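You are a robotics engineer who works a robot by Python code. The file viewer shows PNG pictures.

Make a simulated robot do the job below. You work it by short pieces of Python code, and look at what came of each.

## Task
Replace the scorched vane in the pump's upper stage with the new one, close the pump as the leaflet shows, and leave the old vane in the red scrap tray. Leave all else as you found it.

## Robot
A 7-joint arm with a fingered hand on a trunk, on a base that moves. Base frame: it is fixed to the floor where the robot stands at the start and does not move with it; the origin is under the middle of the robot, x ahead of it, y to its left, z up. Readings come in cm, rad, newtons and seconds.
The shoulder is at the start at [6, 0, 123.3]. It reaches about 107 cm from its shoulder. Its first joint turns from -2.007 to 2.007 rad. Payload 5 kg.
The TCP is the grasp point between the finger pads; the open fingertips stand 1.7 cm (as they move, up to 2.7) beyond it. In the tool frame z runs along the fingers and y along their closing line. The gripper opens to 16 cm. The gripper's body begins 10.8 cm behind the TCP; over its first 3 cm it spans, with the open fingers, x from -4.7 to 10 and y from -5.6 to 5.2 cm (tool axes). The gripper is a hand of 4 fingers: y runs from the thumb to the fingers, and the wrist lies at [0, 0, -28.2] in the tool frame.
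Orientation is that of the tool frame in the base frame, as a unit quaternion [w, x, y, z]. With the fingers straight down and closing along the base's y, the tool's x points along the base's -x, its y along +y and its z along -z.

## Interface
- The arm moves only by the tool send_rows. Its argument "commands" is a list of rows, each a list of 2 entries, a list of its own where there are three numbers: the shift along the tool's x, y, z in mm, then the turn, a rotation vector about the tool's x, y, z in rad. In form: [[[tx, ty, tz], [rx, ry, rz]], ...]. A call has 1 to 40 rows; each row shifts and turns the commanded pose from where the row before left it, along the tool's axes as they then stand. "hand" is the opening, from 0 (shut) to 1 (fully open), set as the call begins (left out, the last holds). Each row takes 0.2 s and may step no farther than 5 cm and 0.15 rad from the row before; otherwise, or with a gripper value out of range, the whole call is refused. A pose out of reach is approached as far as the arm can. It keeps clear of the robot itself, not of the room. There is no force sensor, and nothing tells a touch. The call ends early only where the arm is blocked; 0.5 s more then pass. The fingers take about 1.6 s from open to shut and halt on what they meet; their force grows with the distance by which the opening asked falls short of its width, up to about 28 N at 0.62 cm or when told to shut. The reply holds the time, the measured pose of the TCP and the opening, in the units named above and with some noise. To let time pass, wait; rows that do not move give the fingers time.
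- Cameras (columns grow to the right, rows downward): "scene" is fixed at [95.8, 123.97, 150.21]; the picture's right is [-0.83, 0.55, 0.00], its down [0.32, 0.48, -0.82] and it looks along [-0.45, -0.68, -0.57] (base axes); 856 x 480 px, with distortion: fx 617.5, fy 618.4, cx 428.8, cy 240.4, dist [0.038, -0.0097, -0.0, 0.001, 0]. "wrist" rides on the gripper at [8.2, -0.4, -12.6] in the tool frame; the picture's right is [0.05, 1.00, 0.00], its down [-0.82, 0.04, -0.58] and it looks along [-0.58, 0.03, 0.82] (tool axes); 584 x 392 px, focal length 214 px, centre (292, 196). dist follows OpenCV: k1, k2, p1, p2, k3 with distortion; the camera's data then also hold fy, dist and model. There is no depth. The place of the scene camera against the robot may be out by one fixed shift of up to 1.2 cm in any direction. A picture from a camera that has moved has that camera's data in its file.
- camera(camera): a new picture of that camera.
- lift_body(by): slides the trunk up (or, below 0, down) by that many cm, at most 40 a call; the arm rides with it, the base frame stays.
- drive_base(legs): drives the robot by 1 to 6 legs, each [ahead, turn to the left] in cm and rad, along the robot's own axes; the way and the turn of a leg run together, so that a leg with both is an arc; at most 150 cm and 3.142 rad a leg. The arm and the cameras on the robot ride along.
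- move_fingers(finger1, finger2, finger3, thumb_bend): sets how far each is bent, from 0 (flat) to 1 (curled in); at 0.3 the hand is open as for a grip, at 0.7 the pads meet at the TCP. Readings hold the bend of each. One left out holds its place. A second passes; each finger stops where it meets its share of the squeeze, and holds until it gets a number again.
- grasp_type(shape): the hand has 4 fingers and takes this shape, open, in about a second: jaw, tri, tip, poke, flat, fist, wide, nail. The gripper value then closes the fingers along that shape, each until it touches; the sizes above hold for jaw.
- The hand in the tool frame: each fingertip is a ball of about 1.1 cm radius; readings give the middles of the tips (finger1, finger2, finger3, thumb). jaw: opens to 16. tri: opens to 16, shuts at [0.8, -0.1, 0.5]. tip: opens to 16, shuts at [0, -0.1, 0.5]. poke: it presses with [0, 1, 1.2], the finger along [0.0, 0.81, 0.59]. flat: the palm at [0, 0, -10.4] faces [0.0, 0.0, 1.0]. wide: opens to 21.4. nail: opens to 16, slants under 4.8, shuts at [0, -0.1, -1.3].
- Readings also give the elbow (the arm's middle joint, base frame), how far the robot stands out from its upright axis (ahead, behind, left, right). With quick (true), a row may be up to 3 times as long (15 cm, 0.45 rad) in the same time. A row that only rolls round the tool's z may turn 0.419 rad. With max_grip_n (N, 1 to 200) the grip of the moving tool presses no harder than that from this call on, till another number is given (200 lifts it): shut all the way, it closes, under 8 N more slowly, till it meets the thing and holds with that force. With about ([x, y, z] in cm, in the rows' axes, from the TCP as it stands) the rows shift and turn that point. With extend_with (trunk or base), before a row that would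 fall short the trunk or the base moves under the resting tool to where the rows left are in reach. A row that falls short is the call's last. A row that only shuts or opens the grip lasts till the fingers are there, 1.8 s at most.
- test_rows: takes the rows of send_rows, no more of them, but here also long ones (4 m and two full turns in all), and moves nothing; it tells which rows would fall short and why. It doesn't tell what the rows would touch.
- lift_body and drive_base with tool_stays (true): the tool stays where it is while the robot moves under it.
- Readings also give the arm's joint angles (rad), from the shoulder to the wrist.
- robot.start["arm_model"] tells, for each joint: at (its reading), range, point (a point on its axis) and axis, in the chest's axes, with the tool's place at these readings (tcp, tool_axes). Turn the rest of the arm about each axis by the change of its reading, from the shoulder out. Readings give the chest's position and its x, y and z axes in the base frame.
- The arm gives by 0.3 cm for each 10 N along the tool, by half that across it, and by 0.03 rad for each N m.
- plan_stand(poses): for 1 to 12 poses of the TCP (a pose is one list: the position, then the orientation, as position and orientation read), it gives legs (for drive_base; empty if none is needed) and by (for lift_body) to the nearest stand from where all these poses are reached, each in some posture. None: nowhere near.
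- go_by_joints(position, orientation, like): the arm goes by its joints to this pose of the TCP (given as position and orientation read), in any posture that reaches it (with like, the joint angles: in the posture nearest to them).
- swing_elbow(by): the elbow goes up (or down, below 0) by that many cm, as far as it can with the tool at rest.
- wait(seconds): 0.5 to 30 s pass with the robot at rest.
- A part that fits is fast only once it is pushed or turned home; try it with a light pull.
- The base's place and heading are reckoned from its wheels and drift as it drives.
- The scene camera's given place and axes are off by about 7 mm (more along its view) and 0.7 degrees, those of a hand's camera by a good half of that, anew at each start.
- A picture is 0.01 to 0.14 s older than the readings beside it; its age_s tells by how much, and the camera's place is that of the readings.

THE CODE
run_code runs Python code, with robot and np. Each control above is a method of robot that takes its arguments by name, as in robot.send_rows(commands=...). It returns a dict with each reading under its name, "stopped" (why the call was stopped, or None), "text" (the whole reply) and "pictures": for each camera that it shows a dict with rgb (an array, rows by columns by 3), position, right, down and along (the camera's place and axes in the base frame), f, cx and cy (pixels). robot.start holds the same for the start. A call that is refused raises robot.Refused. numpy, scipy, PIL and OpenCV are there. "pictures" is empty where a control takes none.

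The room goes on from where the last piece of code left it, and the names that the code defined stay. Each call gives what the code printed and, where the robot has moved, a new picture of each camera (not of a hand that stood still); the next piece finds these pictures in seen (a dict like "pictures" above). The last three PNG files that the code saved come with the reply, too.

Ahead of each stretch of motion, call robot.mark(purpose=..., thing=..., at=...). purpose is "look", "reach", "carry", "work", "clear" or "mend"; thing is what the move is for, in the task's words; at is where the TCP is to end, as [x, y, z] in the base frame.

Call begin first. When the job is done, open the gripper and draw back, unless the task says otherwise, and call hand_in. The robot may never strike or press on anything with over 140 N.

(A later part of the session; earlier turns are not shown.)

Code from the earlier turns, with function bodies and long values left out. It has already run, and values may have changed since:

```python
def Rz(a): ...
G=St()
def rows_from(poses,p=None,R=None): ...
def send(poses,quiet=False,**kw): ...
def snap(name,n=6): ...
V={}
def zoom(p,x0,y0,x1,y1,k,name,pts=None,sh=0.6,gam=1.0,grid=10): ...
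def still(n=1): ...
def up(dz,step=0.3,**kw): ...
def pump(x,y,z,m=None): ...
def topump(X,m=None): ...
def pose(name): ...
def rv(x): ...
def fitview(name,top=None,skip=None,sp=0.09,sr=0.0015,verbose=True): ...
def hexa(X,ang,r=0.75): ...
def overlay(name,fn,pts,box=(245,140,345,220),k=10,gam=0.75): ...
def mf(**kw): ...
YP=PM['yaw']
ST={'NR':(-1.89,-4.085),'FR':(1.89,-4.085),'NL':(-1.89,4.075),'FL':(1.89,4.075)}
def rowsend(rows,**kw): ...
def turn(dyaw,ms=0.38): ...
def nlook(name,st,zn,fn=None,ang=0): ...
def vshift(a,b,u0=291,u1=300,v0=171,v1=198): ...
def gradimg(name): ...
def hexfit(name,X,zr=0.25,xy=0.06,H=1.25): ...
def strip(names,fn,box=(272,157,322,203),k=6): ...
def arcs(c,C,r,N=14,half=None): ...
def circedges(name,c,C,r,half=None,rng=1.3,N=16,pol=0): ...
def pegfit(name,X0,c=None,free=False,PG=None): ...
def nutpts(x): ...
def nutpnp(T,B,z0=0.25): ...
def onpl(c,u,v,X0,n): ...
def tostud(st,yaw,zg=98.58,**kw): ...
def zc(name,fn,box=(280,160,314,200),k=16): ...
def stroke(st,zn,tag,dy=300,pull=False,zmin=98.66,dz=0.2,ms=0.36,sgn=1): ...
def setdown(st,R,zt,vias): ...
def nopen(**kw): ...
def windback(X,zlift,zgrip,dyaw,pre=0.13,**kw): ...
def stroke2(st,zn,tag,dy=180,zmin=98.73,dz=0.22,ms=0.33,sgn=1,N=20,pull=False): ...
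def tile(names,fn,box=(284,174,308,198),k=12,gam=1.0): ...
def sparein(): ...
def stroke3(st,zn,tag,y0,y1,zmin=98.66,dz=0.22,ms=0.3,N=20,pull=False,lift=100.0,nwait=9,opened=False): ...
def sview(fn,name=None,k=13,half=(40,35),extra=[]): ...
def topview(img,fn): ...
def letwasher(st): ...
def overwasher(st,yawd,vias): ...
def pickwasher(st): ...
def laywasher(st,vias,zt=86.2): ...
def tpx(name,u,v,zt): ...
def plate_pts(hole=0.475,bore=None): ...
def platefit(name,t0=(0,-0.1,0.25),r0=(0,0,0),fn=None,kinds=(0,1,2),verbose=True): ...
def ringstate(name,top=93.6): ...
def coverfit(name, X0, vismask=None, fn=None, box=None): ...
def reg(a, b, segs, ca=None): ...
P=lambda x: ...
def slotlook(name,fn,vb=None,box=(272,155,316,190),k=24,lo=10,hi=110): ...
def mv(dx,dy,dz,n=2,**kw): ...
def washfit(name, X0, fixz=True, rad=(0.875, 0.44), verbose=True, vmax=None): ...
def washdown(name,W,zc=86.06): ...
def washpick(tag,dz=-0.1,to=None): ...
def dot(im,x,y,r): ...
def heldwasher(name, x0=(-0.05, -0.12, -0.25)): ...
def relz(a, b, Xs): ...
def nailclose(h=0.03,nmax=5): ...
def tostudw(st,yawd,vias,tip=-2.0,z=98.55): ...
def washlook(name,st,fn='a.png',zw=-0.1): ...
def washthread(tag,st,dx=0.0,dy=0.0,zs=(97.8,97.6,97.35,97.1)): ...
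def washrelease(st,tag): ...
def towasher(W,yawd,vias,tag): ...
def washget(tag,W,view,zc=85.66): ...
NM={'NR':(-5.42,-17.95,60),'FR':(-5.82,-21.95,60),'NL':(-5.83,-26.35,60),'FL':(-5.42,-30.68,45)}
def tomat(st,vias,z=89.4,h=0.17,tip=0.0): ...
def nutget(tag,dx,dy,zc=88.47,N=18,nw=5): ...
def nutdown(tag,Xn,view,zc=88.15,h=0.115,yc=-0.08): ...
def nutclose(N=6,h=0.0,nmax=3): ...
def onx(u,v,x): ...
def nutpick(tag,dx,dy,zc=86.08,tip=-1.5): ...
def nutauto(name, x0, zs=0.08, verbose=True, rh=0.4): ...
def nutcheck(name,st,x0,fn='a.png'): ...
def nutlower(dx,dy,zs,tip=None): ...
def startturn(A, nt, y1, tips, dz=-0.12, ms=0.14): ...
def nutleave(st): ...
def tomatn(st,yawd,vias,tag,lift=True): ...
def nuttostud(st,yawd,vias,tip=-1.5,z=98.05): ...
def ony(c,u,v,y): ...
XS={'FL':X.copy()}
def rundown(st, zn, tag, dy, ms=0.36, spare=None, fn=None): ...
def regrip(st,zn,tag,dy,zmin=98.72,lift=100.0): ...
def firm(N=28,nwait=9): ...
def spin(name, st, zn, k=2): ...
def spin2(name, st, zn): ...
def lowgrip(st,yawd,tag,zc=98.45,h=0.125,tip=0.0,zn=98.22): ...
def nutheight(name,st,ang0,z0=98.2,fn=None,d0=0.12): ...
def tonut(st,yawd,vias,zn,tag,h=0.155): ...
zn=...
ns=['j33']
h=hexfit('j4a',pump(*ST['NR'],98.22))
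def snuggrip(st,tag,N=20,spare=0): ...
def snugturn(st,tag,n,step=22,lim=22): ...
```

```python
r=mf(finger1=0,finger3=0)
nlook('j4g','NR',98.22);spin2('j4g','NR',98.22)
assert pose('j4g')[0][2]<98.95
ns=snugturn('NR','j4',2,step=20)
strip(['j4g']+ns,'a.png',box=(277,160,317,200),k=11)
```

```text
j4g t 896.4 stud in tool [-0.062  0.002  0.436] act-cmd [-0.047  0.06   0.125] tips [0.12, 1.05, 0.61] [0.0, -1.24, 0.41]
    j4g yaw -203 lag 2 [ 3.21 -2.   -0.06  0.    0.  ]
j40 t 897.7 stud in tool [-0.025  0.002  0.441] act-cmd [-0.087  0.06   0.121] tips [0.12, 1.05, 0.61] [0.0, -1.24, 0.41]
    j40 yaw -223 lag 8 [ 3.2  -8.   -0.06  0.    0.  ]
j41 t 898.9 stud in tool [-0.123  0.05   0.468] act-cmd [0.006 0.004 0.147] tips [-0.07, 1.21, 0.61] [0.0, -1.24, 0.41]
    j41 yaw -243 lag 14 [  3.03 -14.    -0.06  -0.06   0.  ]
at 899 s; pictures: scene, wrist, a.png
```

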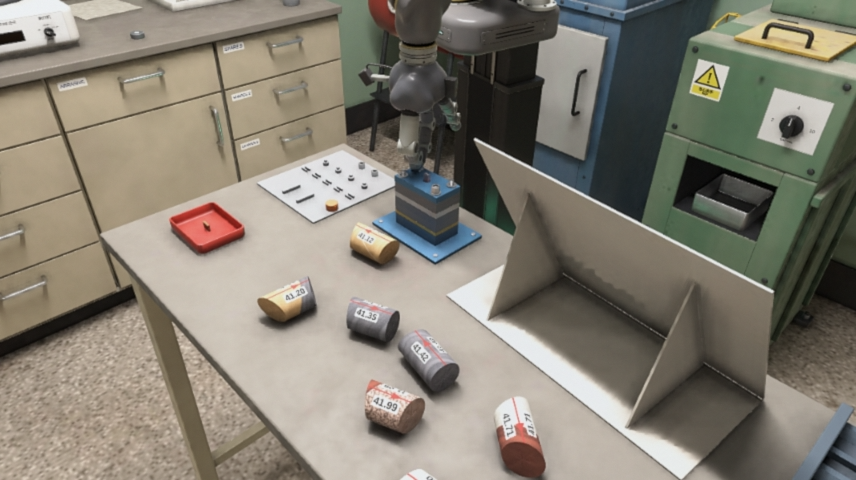

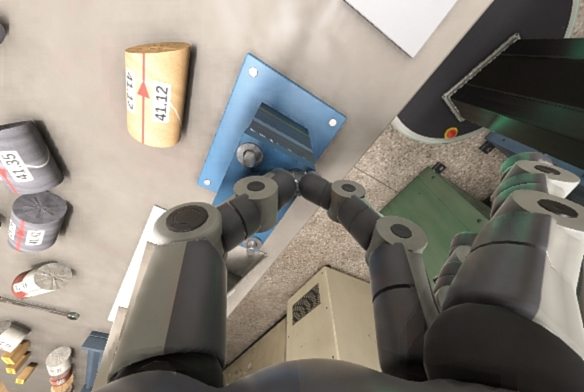

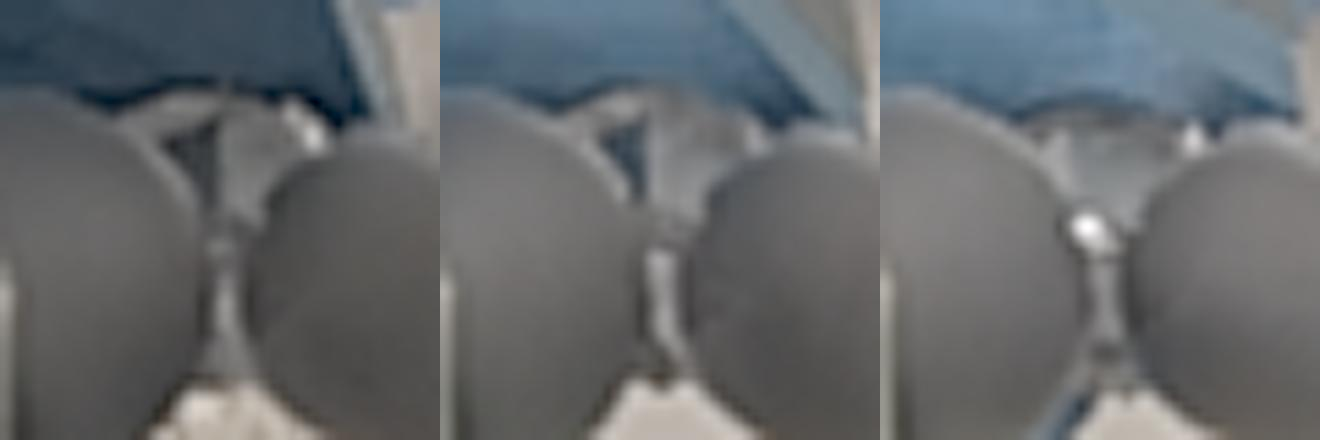

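```python
robot.mark(purpose='clear',thing='near right nut',at=[float(x) for x in XS['NR']+[0,0,102]])
mf(finger2=0.645,thumb_bend=0.645)
X=XS['NR'];R0=G.R.copy()
A_=[(X+[0,0,99.3],Rz(0.03)@R0),(X+[0,0,100.7],Rz(0.14)@R0),(X+[0,0,102],Rz(0.28)@R0)]
rest=np.radians(133)-0.28;rows=rows_from(A_)+[[[0,0,0],[0,0,-rest*w]] for w in np.array([.8,1,1,1,1,.6])/5.4]
rowsend(rows,max_grip_n=20);G.yaw+=np.radians(133);print(np.degrees(G.yaw-YP),G.last['joint angles'])
robot.mark(purpose='reach',thing='far right nut',at=[float(x) for x in pump(*NM['FR'][:2],86.4)])
G.last=robot.grasp_type(shape='nail')
snap('j5u',12);fitview('j5u',top=96.8);zoom(V['j5u'],240,40,400,200,6,'c.png',gam=0.8)
xm=tomatn('FR',97,[(-2.7,-7.0,102.2,0.22),(-4.3,-14,101.5,0.55),(-5.6,-20.5,97,0.9)],'p0',lift=False)
```

```text
-110.00000000000001 [-1.026, 0.576, -0.227, 1.747, -0.094, 0.977, 0.628]
j5u n 106 med 0.1 tcp(pump) [ -1.848  -4.008 102.087] -cmd [-0.082  0.153  0.087] -prior [-0.014  0.121  0.058] sd [0.018 0.016 0.029]
t 909.3 pos [41.74, 23.64, 87.84] cmd [41.881 23.553 87.85 ] w 2.36 stopped None q [-0.251, 0.689, 0.367, 2.145, -0.675, 0.496, -2.512]
 rot err [-0.005 -0.005  0.   ] tips [[3.06, 12.43, -1.51], [-0.02, 2.22, -1.26], [-3.05, 12.49, -1.52], [0.0, -2.56, -1.37]] chest [-0.03, -0.08, 123.35]
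expected [ 0.029 -0.262  0.197]
p0 top [ 0.011 -0.316  0.175] tilt/spin deg [  0.337  -0.625 -21.203] bottom [-0.002 -0.323  1.415] n 31 med 0.18
at 909 s; pictures: scene, wrist, c.png, a.png, b.png
```

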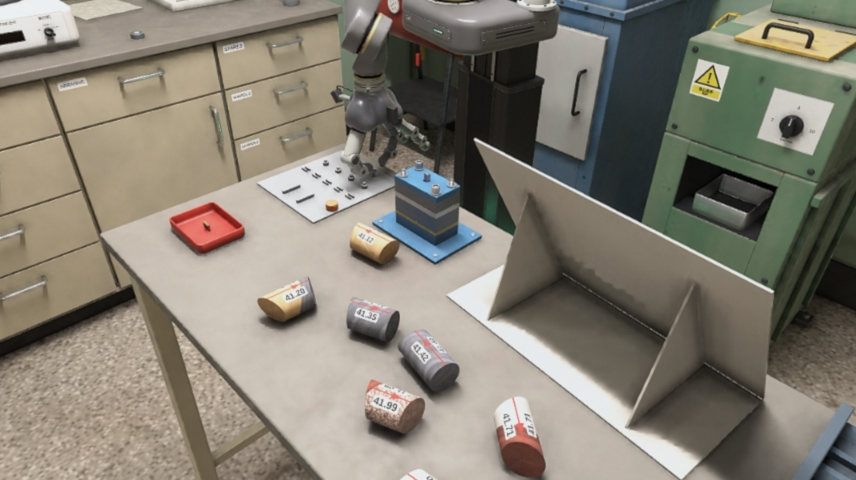

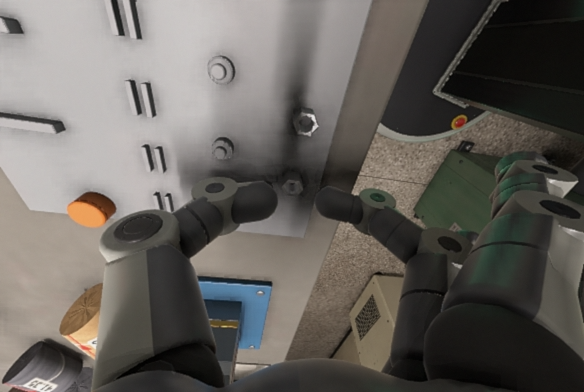

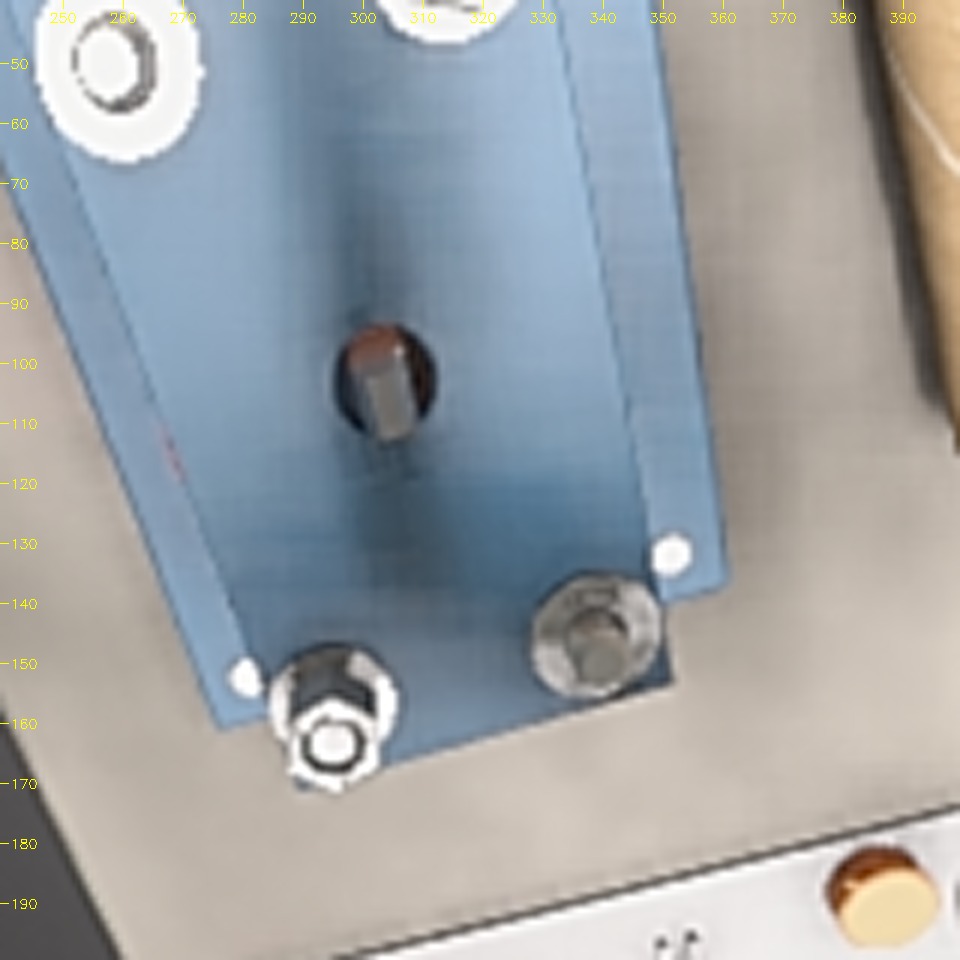

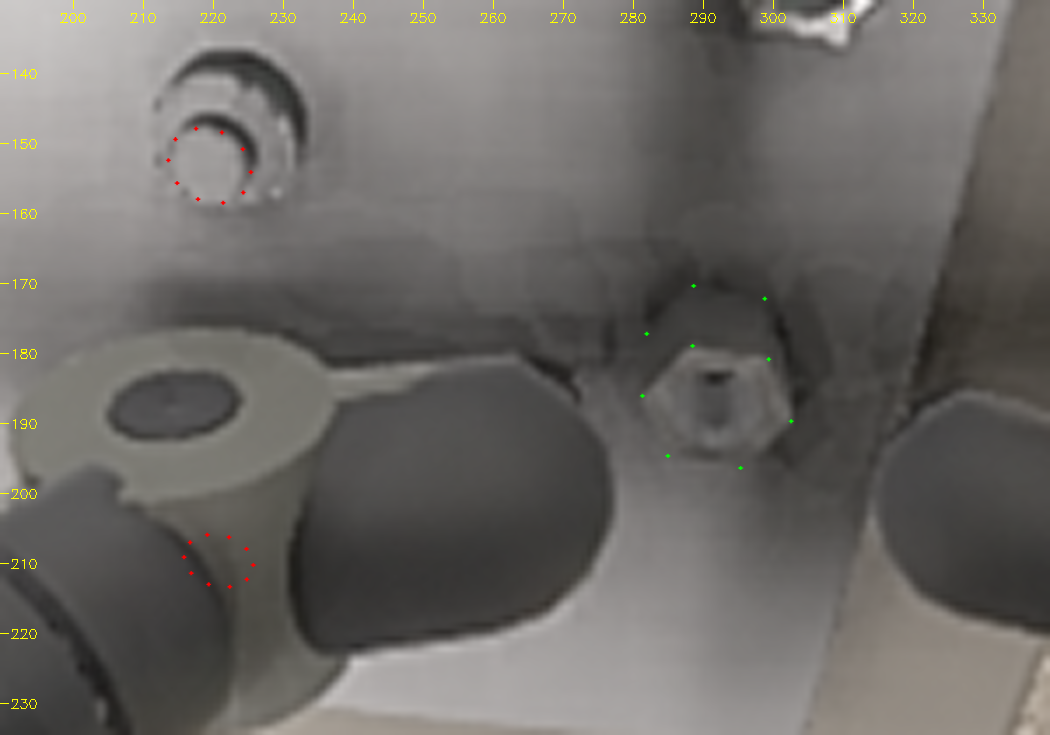

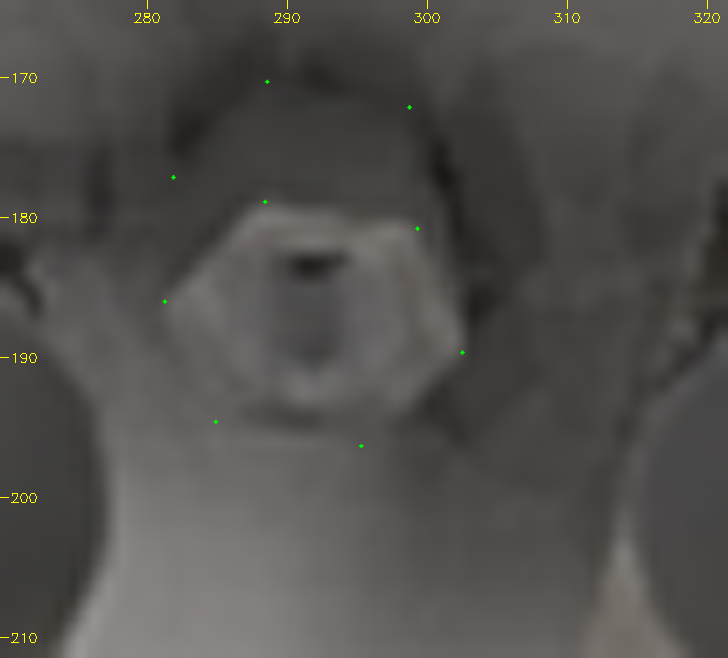

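```python
nutpick('p1',0.04,-0.17)
XH,b,pp=nutauto('p1c',[-0.05,-0.18,-1.22,0.03,0,-0.15])
nutheight('j5u','NR',22,fn='b.png')
```

```text
t 910.5 pos [41.99, 23.81, 86.2] cmd [42.055 23.564 86.08 ] w 2.42 stopped None q [-0.271, 0.726, 0.339, 2.131, -0.693, 0.459, -2.482]
 rot err [ 0.004 -0.003 -0.001] tips [[3.06, 12.43, -1.51], [-0.02, 2.22, -1.26], [-3.05, 12.49, -1.52], [0.0, -2.27, -1.49]] chest [-0.03, -0.09, 123.36]
911.2 1.37 [3.06, 12.43, -1.51] [0.01, 1.62, -1.15] [0.02, -1.84, -1.56] [42.1, 23.57, 86.26]
911.9 1.15 [3.0, 11.3, -0.75] [-0.04, 1.44, -1.21] [0.02, -1.84, -1.56] [42.13, 23.61, 86.3]
t 913.0 pos [41.98, 23.64, 87.96] cmd [42.055 23.564 88.022] w 0.98 stopped None q [-0.243, 0.688, 0.374, 2.142, -0.681, 0.503, -2.513]
 rot err [-0.005 -0.005  0.   ] tips [[3.04, 9.97, 0.17], [-0.04, 1.44, -1.21], [-3.02, 10.04, 0.25], [-0.07, -1.96, -1.45]] chest [0.01, -0.07, 123.35]
p1c top [ 0.004 -0.198 -1.184] tilt/spin deg [ -0.625  -1.443 -35.35 ] bottom [-0.027 -0.185  0.055] n 16 med 0.11
j5u nut top 98.06 hex 15.5 0.62 stud below nut top 0.03 r 0.301
at 913 s; pictures: scene, wrist, a.png, b.png
```

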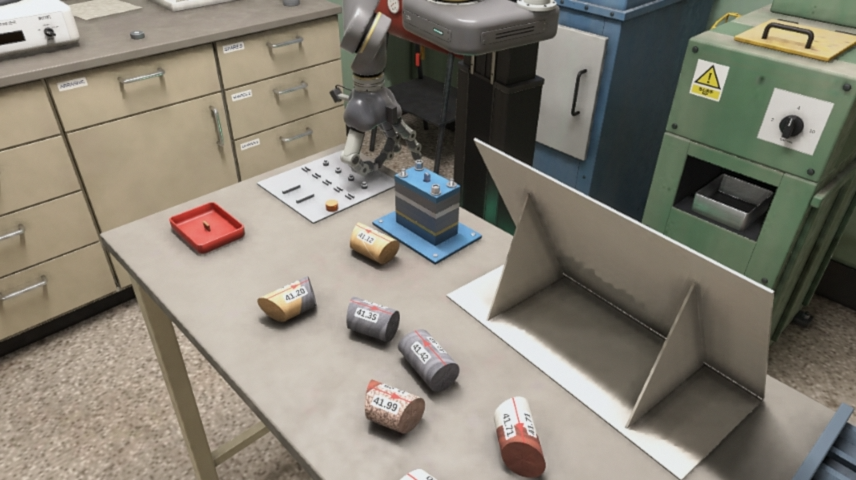

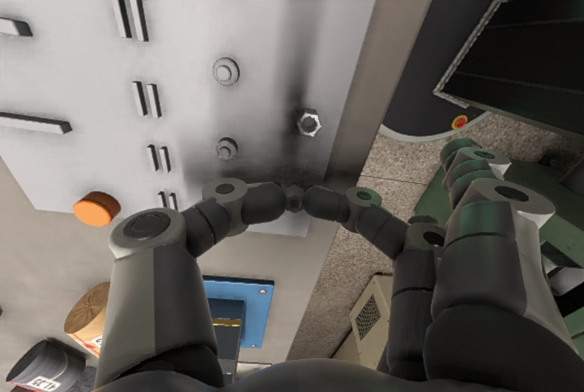

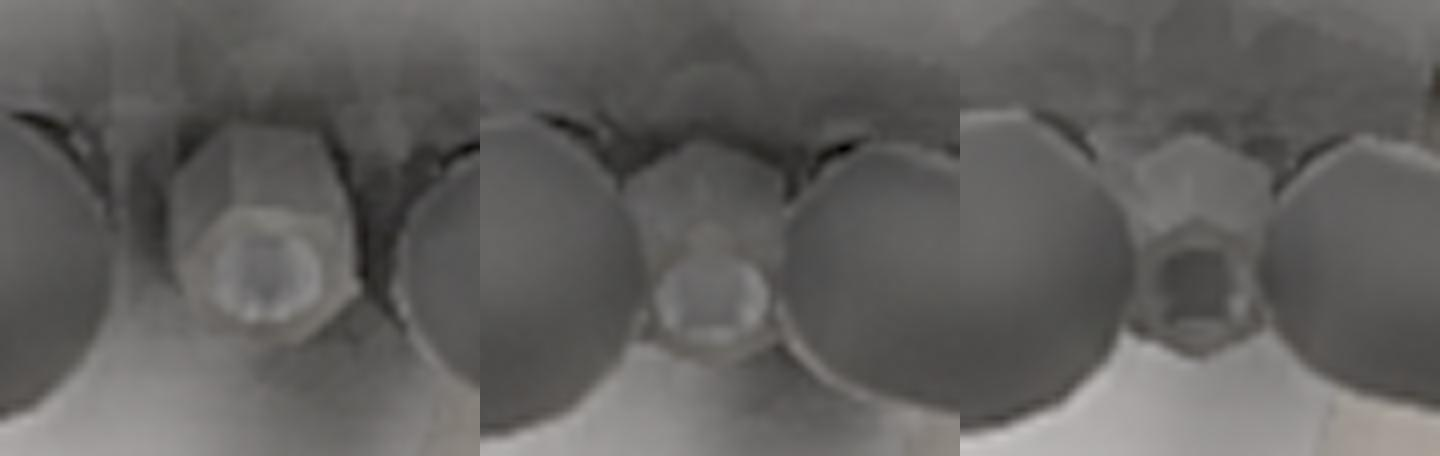

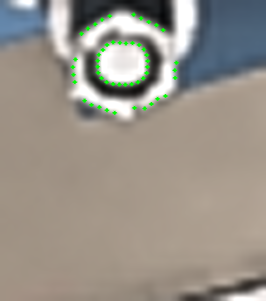

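```python
XH,b,pp=nutauto('p1c',[-0.22,-0.18,-1.22,0.02,0,-0.03])
NB=np.array([b[0]-0.03,b[1]-0.02,0.0])
nuttostud('FR',117,[(-5.6,-21.3,92.5,0.0),(-3.6,-15,99.5,0.4),(0.6,-6.5,101.8,0.9)],tip=-2.5,z=98.08)
XH=nutcheck('p2','FR',XH)
```

```text
p1c top [-0.319 -0.151 -1.22 ] tilt/spin deg [ 1.502  0.385 -4.448] bottom [-0.311 -0.183  0.02 ] n 38 med 0.05
every row is in reach
fingertips at the last pose, as now bent (base frame): [[40.3, 33.8, 98.3], [45.4, 41.4, 99.3], [36.7, 38.6, 98.3], [48.0, 43.4, 99.4]]
t 915.6 pos [46.46, 42.32, 98.04] cmd [46.539 42.163 98.08 ] w 0.98 stopped None q [-0.393, 0.796, 0.579, 1.606, -0.785, 1.098, -2.937]
 rot err [-0.004 -0.006  0.004] tips [[3.04, 9.97, 0.17], [-0.04, 1.44, -1.21], [-3.02, 10.04, 0.25], [-0.07, -1.96, -1.45]] chest [0.0, -0.05, 123.35]
p2 n 125 med 0.13 tcp(pump) [ 1.809 -4.399 98.021] -cmd [-0.108  0.071 -0.059] -prior [-0.072  0.019 -0.033] sd [0.023 0.021 0.046]
p2 top [-0.255 -0.162 -1.318] tilt/spin deg [ 1.783  0.94  -2.559] bottom [-0.235 -0.201 -0.078] n 38 med 0.1
stud in tool [-0.243 -0.219  0.113] to go [-0.008 -0.018] nut top z 99.33129738701771
at 916 s; pictures: scene, wrist, a.png
```

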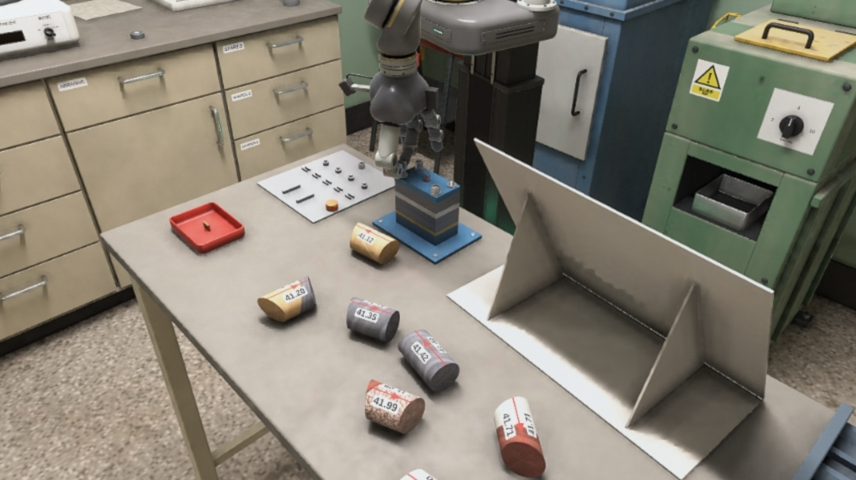

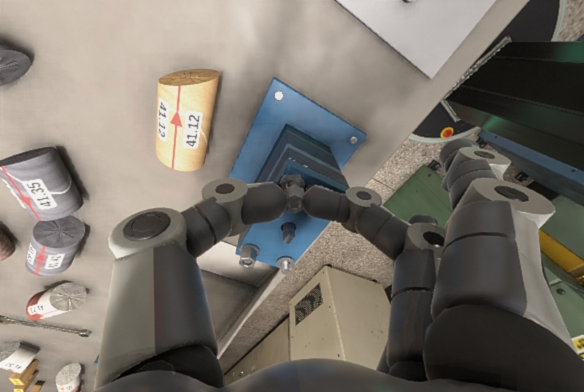

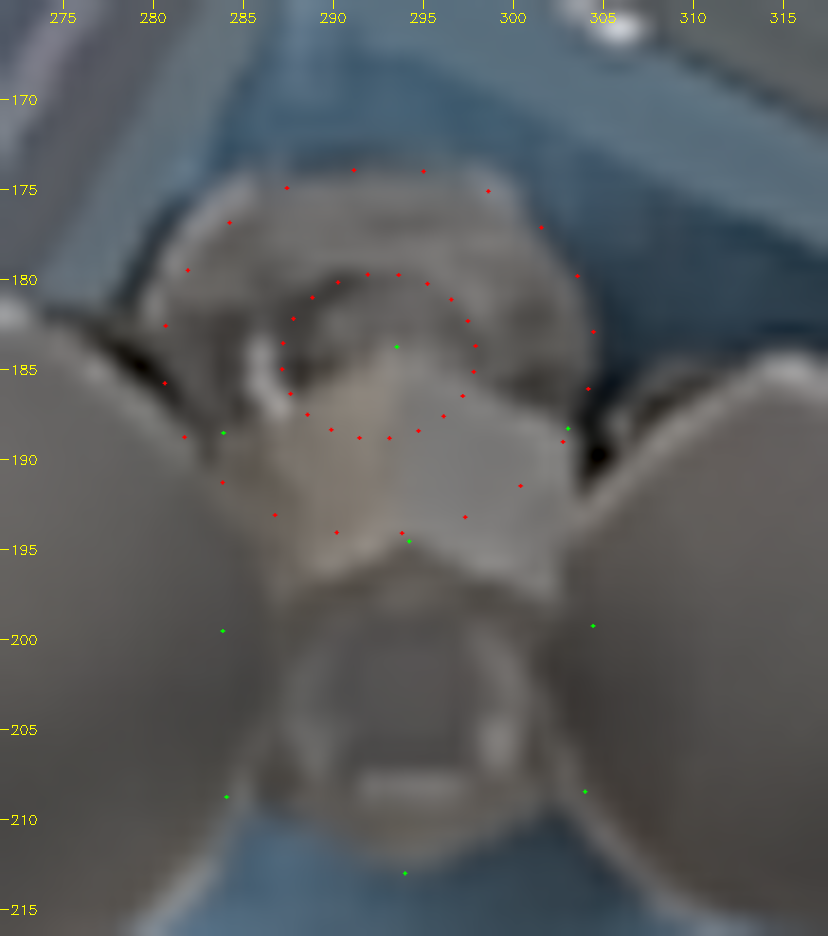

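```python
nutlower(-0.04,-0.01,(97.9,97.73,97.57,97.42))
XH=nutcheck('p3','FR',XH)
```

```text
t 916.7 pos [46.41, 42.34, 97.4] cmd [46.523 42.201 97.42 ] w 0.84 stopped None q [-0.414, 0.798, 0.55, 1.606, -0.761, 1.08, -2.951]
 rot err [-0.006 -0.004 -0.003] tips [[3.04, 9.97, 0.17], [-0.1, 1.41, -1.09], [-3.02, 10.04, 0.25], [-0.05, -1.77, -1.39]] chest [-0.01, -0.04, 123.31]
p3 n 123 med 0.1 tcp(pump) [ 1.796 -4.343 97.375] -cmd [-0.114  0.086 -0.045] -prior [-0.083  0.006 -0.046] sd [0.028 0.019 0.045]
p3 top [-0.266 -0.147 -1.284] tilt/spin deg [ 0.803  0.432 -6.405] bottom [-0.257 -0.164 -0.044] n 44 med 0.1
stud in tool [-0.189 -0.175 -0.533] to go [ 0.068 -0.012] nut top z 98.65125631183088
at 917 s; pictures: scene, wrist, a.png
```

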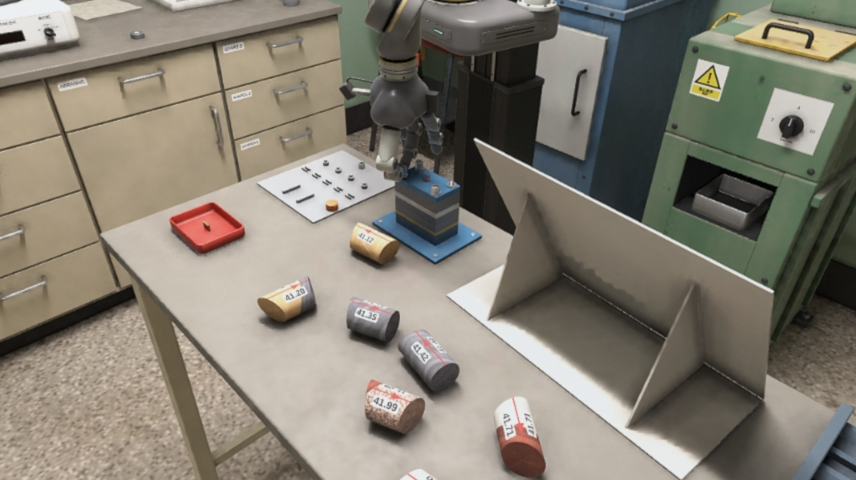

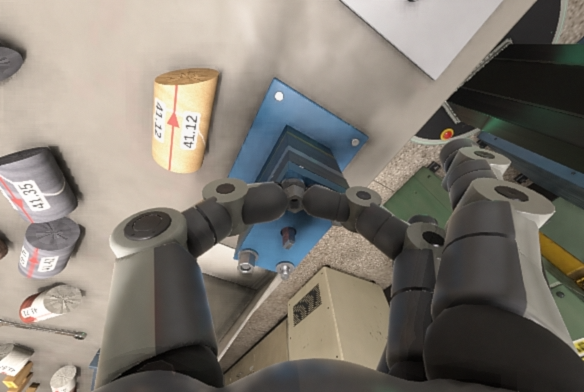

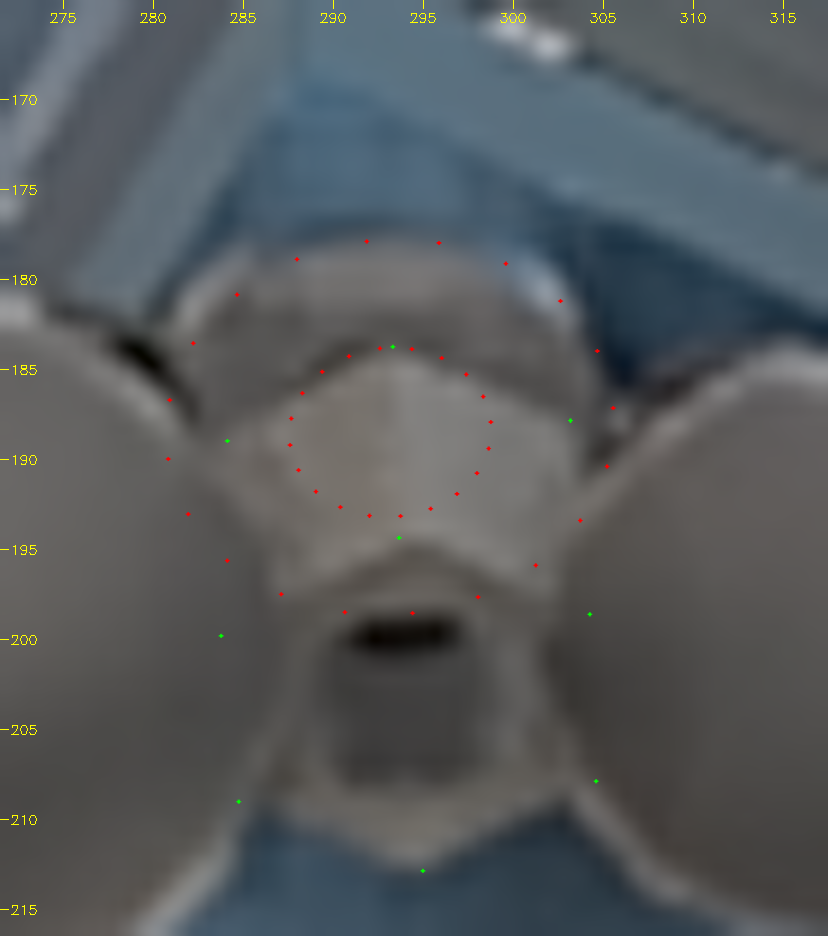

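```python
robot.mark(purpose='work',thing='far right nut',at=[float(x) for x in pump(*ST['FR'],97.4)])
A=G.p+G.R@np.array([-0.25,-0.17,-1.28]);nt=np.array([-0.27,-0.15,-1.28]);print(topump(A))
startturn(A,nt,54,[(117,-3),(100,-3.5),(54,-3)],dz=-0.06,ms=0.125)
XH=nutcheck('p4','FR',XH,'b.png')
up(0.3,0.3)
snap('p5',8);fitview('p5',top=96.8);print(vshift('p4','p5',288,300,192,214))
strip(['p4','p5'],'a.png',box=(272,168,318,220),k=10)
```

```text
[ 1.981 -4.122 98.691]
t 919.1 pos [46.29, 42.54, 97.42] cmd [46.24  42.389 97.361] w 0.85 stopped None q [-0.52, 0.738, 0.37, 1.639, -0.522, 0.974, -1.962]
 rot err [-0.003  0.001  0.003] tips [[3.04, 9.97, 0.17], [-0.1, 1.41, -1.09], [-3.02, 10.04, 0.25], [-0.05, -1.77, -1.39]] chest [0.01, -0.1, 123.32]
p4 n 130 med 0.15 tcp(pump) [ 1.577 -4.116 97.35 ] -cmd [-0.086  0.084 -0.011] -prior [-0.083  0.057 -0.072] sd [0.015 0.029 0.044]
p4 top [-0.297 -0.154 -1.266] tilt/spin deg [ 3.871 -0.596 -5.331] bottom [-0.31  -0.238 -0.029] n 36 med 0.14
stud in tool [-0.209 -0.204 -0.562] to go [0.101 0.034] nut top z 98.60530192497379
t 919.5 pos [46.23, 42.3, 97.41] cmd [46.24  42.389 97.661] w 0.82 stopped None q [-0.518, 0.737, 0.372, 1.639, -0.522, 0.979, -1.965]
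 rot err [-0.004 -0.     0.006] tips [[3.04, 9.97, 0.17], [-0.1, 1.41, -1.09], [-3.02, 10.04, 0.25], [-0.05, -1.77, -1.39]] chest [0.07, -0.03, 123.1]
p5 n 130 med 0.19 tcp(pump) [ 1.594 -4.113 97.447] -cmd [-0.07   0.089 -0.214] -prior [-0.023  0.15  -0.036] sd [0.015 0.028 0.043]
[ 0.96 -0.9   0.  ]
at 919 s; pictures: scene, wrist, b.png, a.png
```

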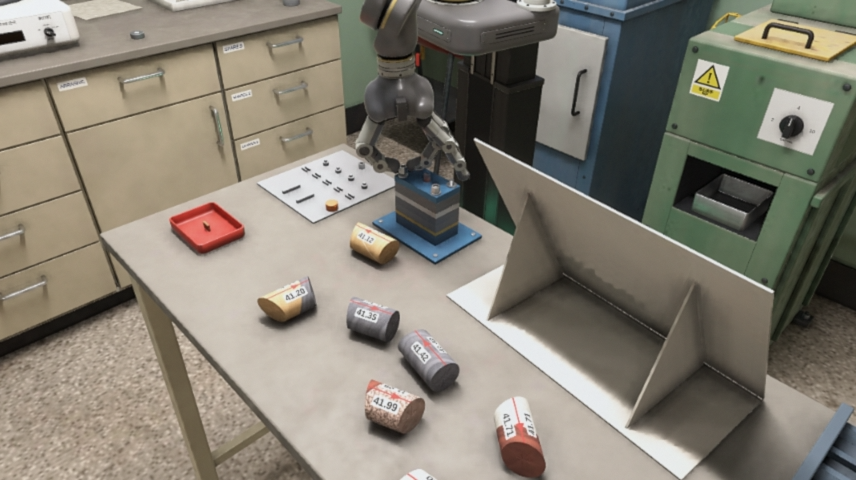

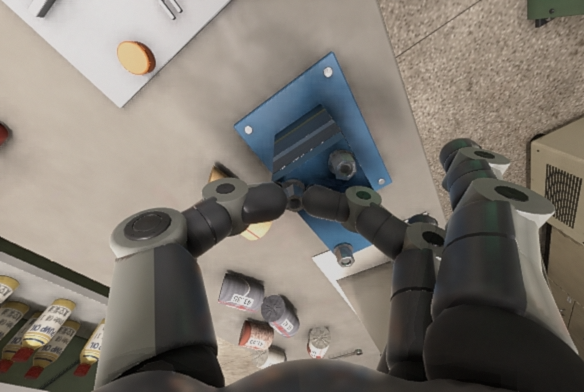

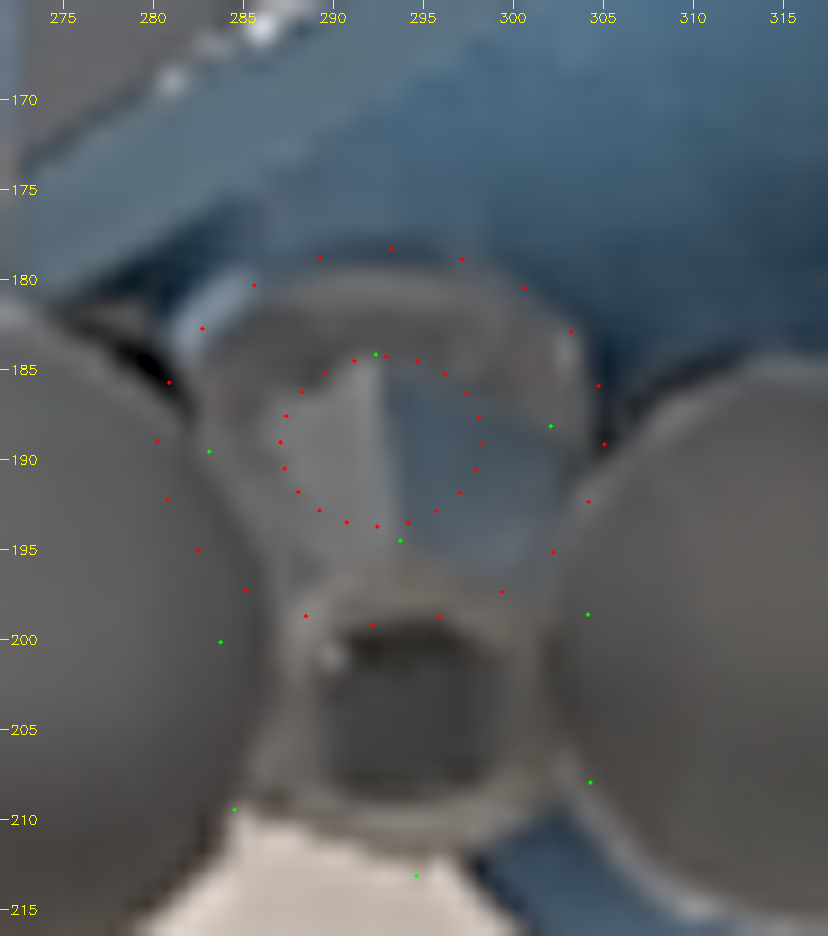

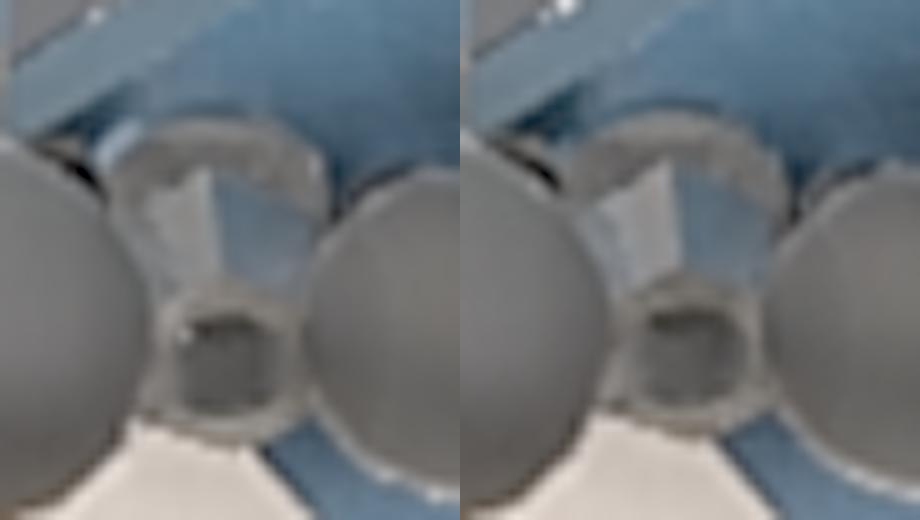

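```python
nutleave('FR')
xm=tomatn('NL',97,[(1.2,-6.2,101.3,0.1),(-2.8,-16,100,0.55),(-5.4,-24.5,95.5,0.92)],'p6')
```

```text
w 2.34 [[2.99, 12.37, -1.38], [-0.02, 2.15, -1.23], [-2.97, 12.09, -1.3], [-0.07, -2.47, -1.4]]
t 924.2 pos [42.63, 19.31, 87.88] cmd [42.642 19.219 87.85 ] w 2.32 stopped None q [-0.145, 0.672, 0.368, 2.187, -0.695, 0.471, -2.578]
 rot err [-0.005 -0.005  0.002] tips [[2.97, 12.46, -1.49], [-0.02, 2.15, -1.23], [-3.02, 12.21, -1.24], [-0.07, -2.47, -1.4]] chest [0.04, -0.02, 123.1]
expected [-0.034 -0.109  0.27 ]
p6 top [-0.061 -0.09   0.203] tilt/spin deg [ -0.297  -0.272 -21.003] bottom [-0.067 -0.083  1.443] n 31 med 0.11
at 924 s; pictures: scene, wrist, a.png, b.png
```

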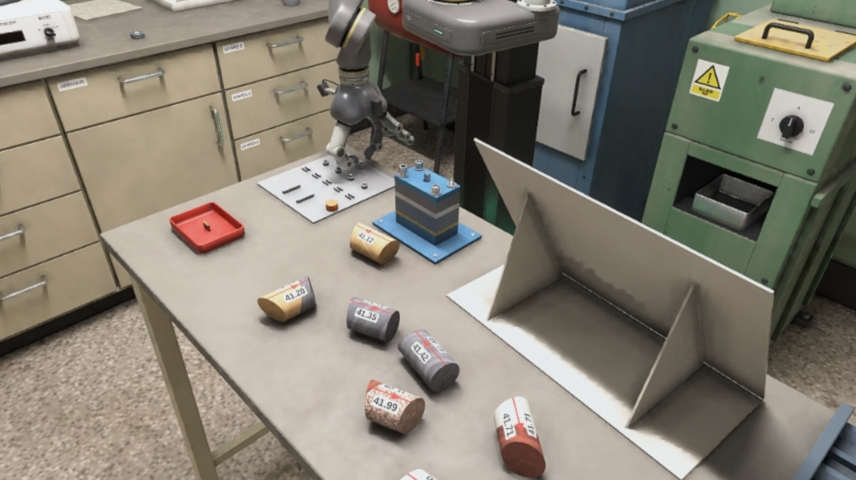

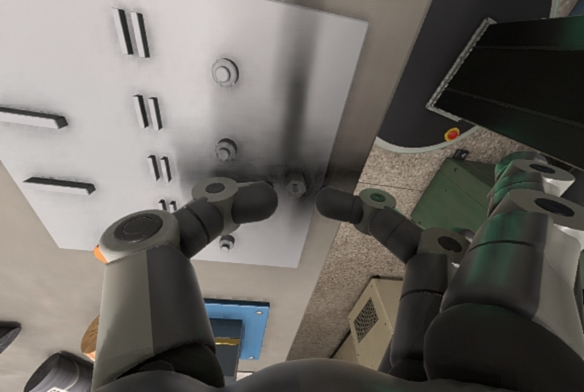

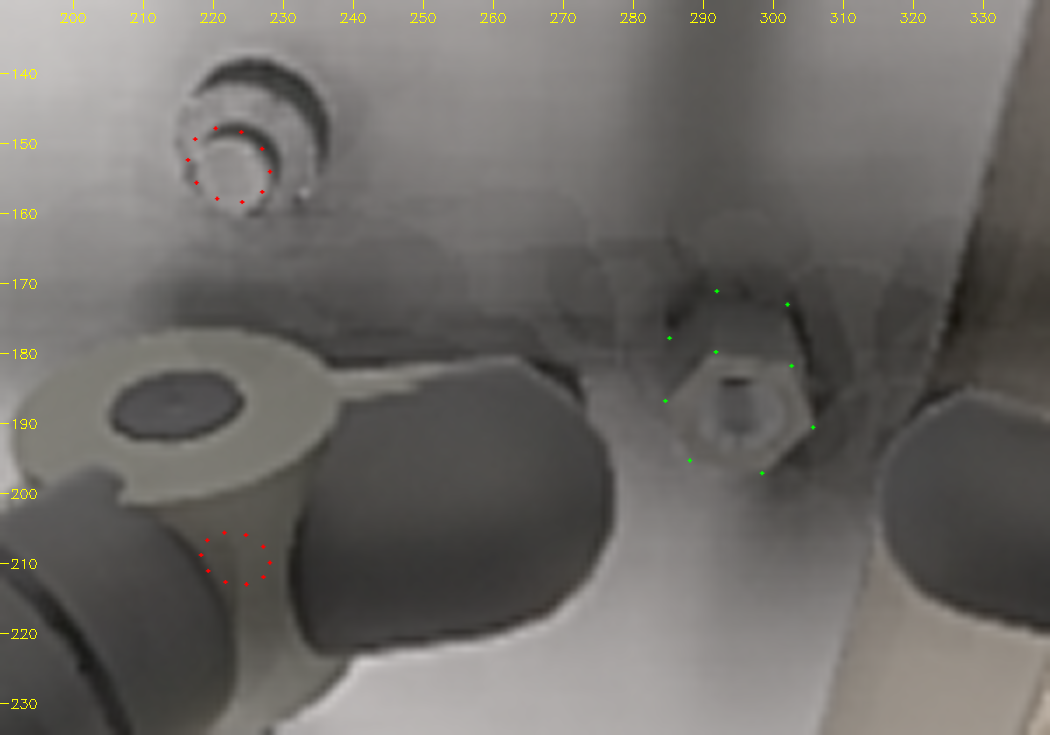

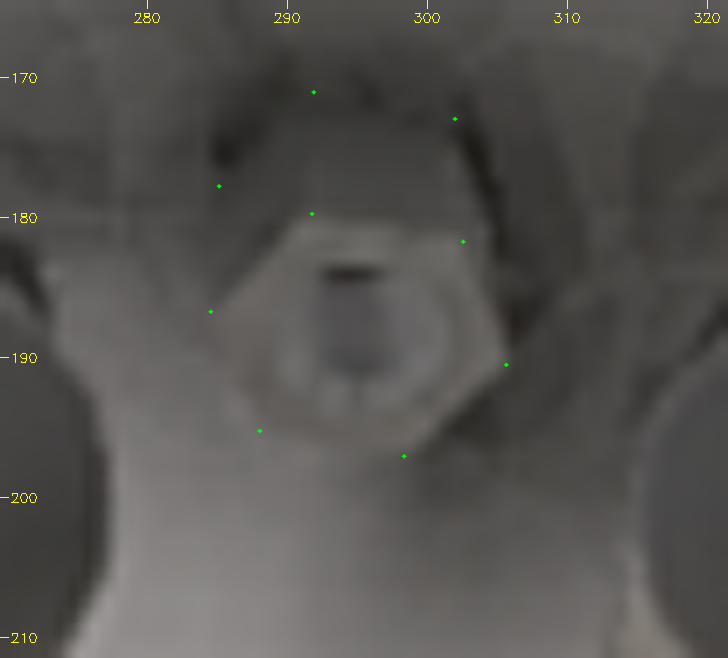

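```python
nutpick('p7',-0.1,0.03)
for x0 in(-0.25,-0.1,0.05):
    XH,b,pp=nutauto('p7c',[x0,-0.17,-1.22,0.02,0,-0.05])
```

```text
t 925.4 pos [42.68, 19.53, 86.3] cmd [42.584 19.306 86.08 ] w 2.42 stopped None q [-0.182, 0.707, 0.332, 2.18, -0.712, 0.424, -2.529]
 rot err [ 0.003 -0.005  0.003] tips [[2.97, 12.46, -1.49], [-0.02, 2.15, -1.23], [-3.02, 12.21, -1.24], [-0.06, -2.34, -1.54]] chest [0.02, -0.05, 123.11]
926.1 1.34 [2.97, 12.46, -1.49] [-0.02, 1.51, -1.24] [0.11, -2.02, -1.53] [42.71, 19.56, 86.33]
926.8 1.16 [3.04, 11.29, -0.51] [0.04, 1.32, -1.29] [0.03, -1.89, -1.7] [42.66, 19.4, 86.22]
t 927.9 pos [42.48, 19.35, 87.96] cmd [42.584 19.306 88.022] w 0.98 stopped None q [-0.147, 0.667, 0.372, 2.19, -0.698, 0.473, -2.567]
 rot err [-0.003 -0.003  0.003] tips [[2.95, 10.96, -0.27], [-0.03, 1.43, -1.21], [-2.93, 11.5, -0.59], [0.03, -1.89, -1.41]] chest [0.07, -0.02, 123.1]
p7c top [ 0.079 -0.015 -1.318] tilt/spin deg [ 14.466  15.937 -15.138] bottom [ 0.416 -0.321 -0.165] n 27 med 0.41
p7c top [-0.049 -0.281 -1.215] tilt/spin deg [-0.928  3.834 11.321] bottom [ 0.034 -0.261  0.022] n 13 med 0.04
p7c top [ 0.113 -0.034 -1.183] tilt/spin deg [13.712  5.697 -2.315] bottom [ 0.235 -0.327  0.015] n 31 med 0.15
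at 928 s; pictures: scene, wrist, a.png
```

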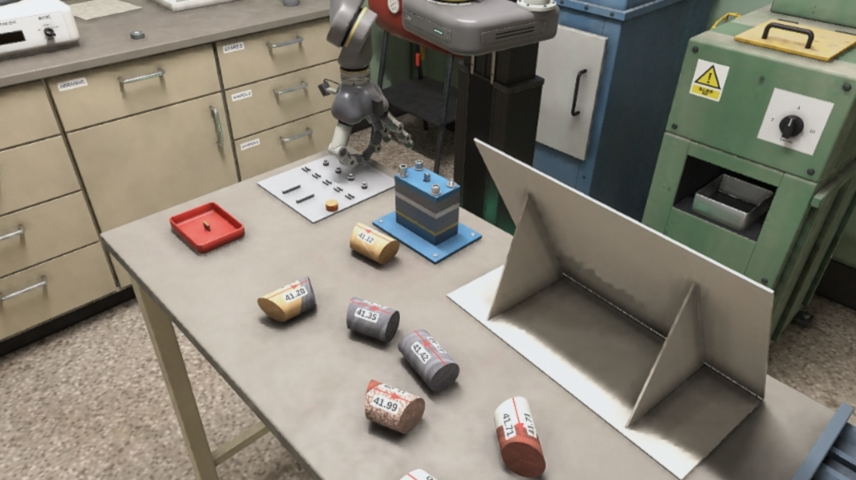

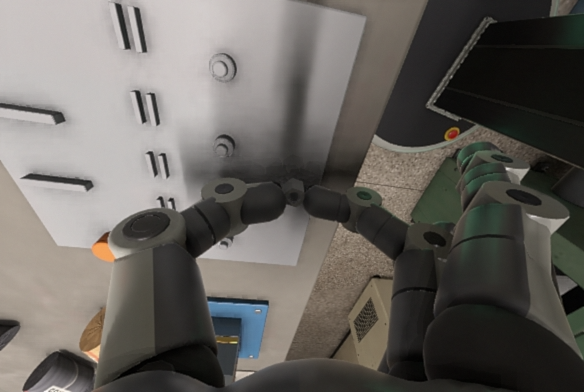

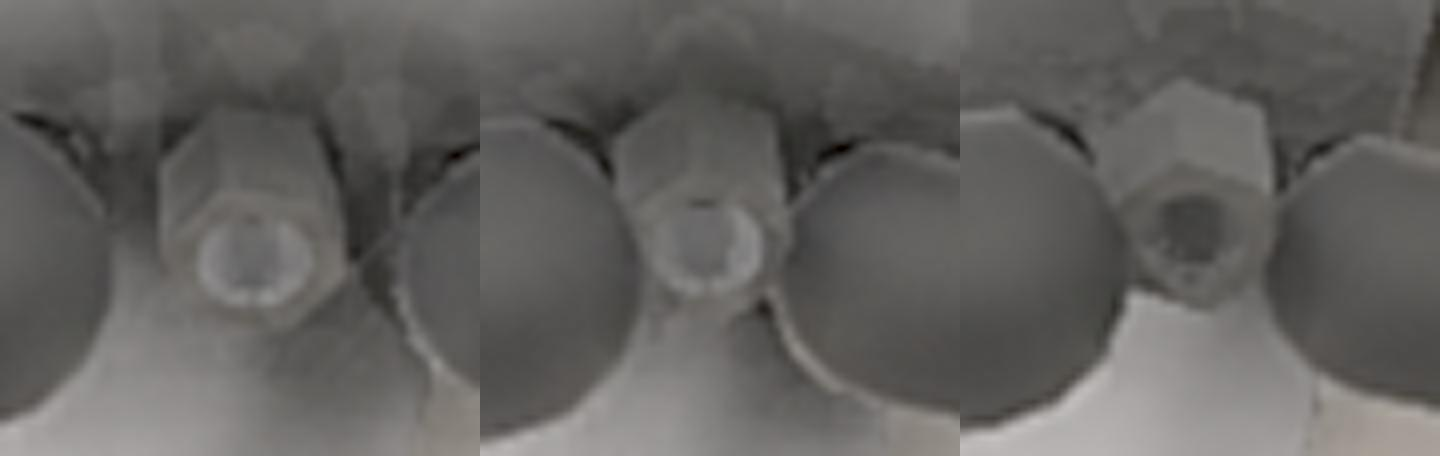

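```python
XH,b,pp=nutauto('p7c',[0.28,-0.19,-1.22,0.03,0,-0.2])
G.last=robot.wait(seconds=0.8);print(G.last['gripper_width'],G.last['fingertips'])
snap('p8',10);XH,b,pp=nutauto('p8',XH)
strip(['p7c','p8'],'a.png',box=(272,168,318,216),k=12)
```

```text
p7c top [ 0.206 -0.211 -1.238] tilt/spin deg [  0.054   0.041 -12.027] bottom [ 0.207 -0.212  0.002] n 35 med 0.09
0.98 [[2.99, 11.05, -0.4], [-0.03, 1.43, -1.21], [-3.05, 11.12, -0.45], [0.03, -1.89, -1.41]]
p8 top [ 0.218 -0.21  -1.255] tilt/spin deg [  0.076   0.281 -12.666] bottom [ 0.224 -0.212 -0.015] n 36 med 0.09
at 929 s; pictures: scene, wrist, a.png
```

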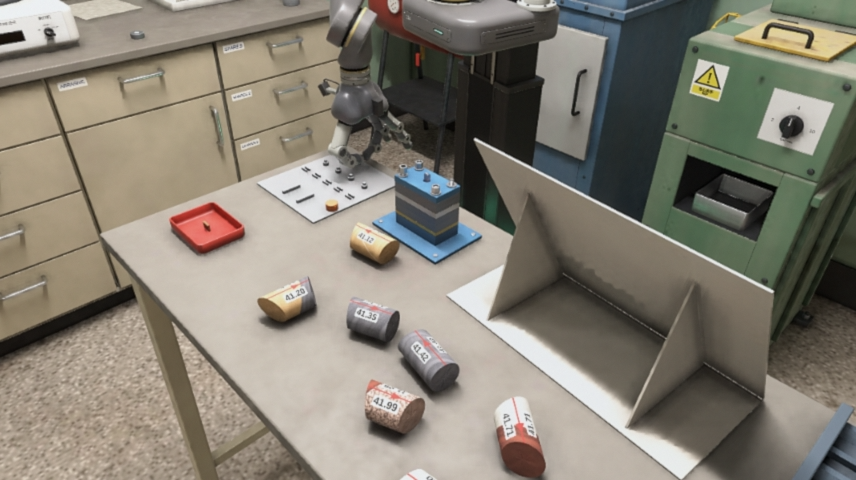

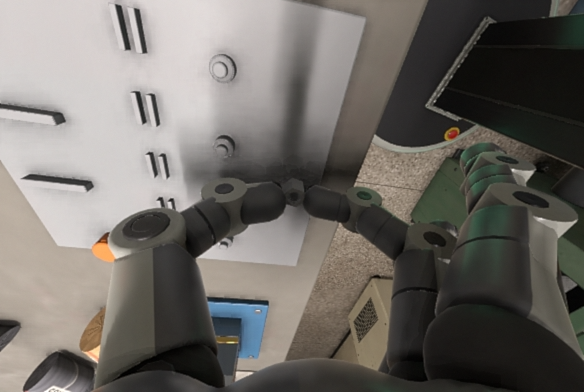

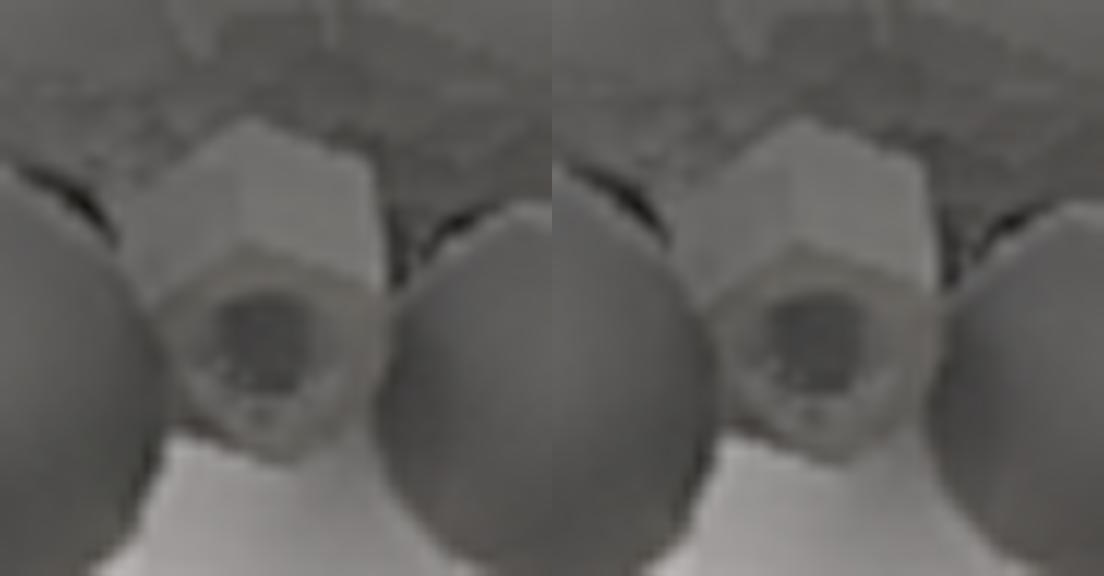

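```python
NB=np.array([b[0]+0.02,b[1]-0.01,0.0])
nuttostud('NL',-55,[(-5.7,-25.6,92.5,0.04),(-5.0,-18,99.5,0.38),(-3.6,-7,102.3,0.8),(-2.2,2.2,101.8,1.0)],tip=-2.0,z=98.08)
XH=nutcheck('p9','NL',XH)
```

```text
every row is in reach
fingertips at the last pose, as now bent (base frame): [[47.2, 59.9, 98.9], [42.5, 51.0, 99.3], [51.5, 55.8, 98.9], [40.2, 48.6, 99.4]]
t 933.9 pos [41.5, 50.06, 98.25] cmd [41.674 49.914 98.08 ] w 0.89 stopped None q [-0.981, 0.721, -0.033, 1.587, -0.222, 0.93, -0.099]
 rot err [-0.002  0.    -0.004] tips [[3.03, 10.72, -0.2], [0.03, 1.38, -1.15], [-2.98, 10.77, -0.21], [0.03, -1.89, -1.41]] chest [0.09, -0.02, 123.31]
p9 n 123 med 0.1 tcp(pump) [-1.659  4.177 98.174] -cmd [-0.16   0.156  0.094] -prior [ 0.023 -0.008 -0.003] sd [0.037 0.014 0.032]
p9 top [ 0.233 -0.205 -1.224] tilt/spin deg [ 4.262 -0.225 -8.269] bottom [ 0.228 -0.297  0.012] n 42 med 0.13
stud in tool [ 0.05  -0.257  0.265] to go [-0.179  0.039] nut top z 99.3910409740324
at 934 s; pictures: scene, wrist, a.png
```

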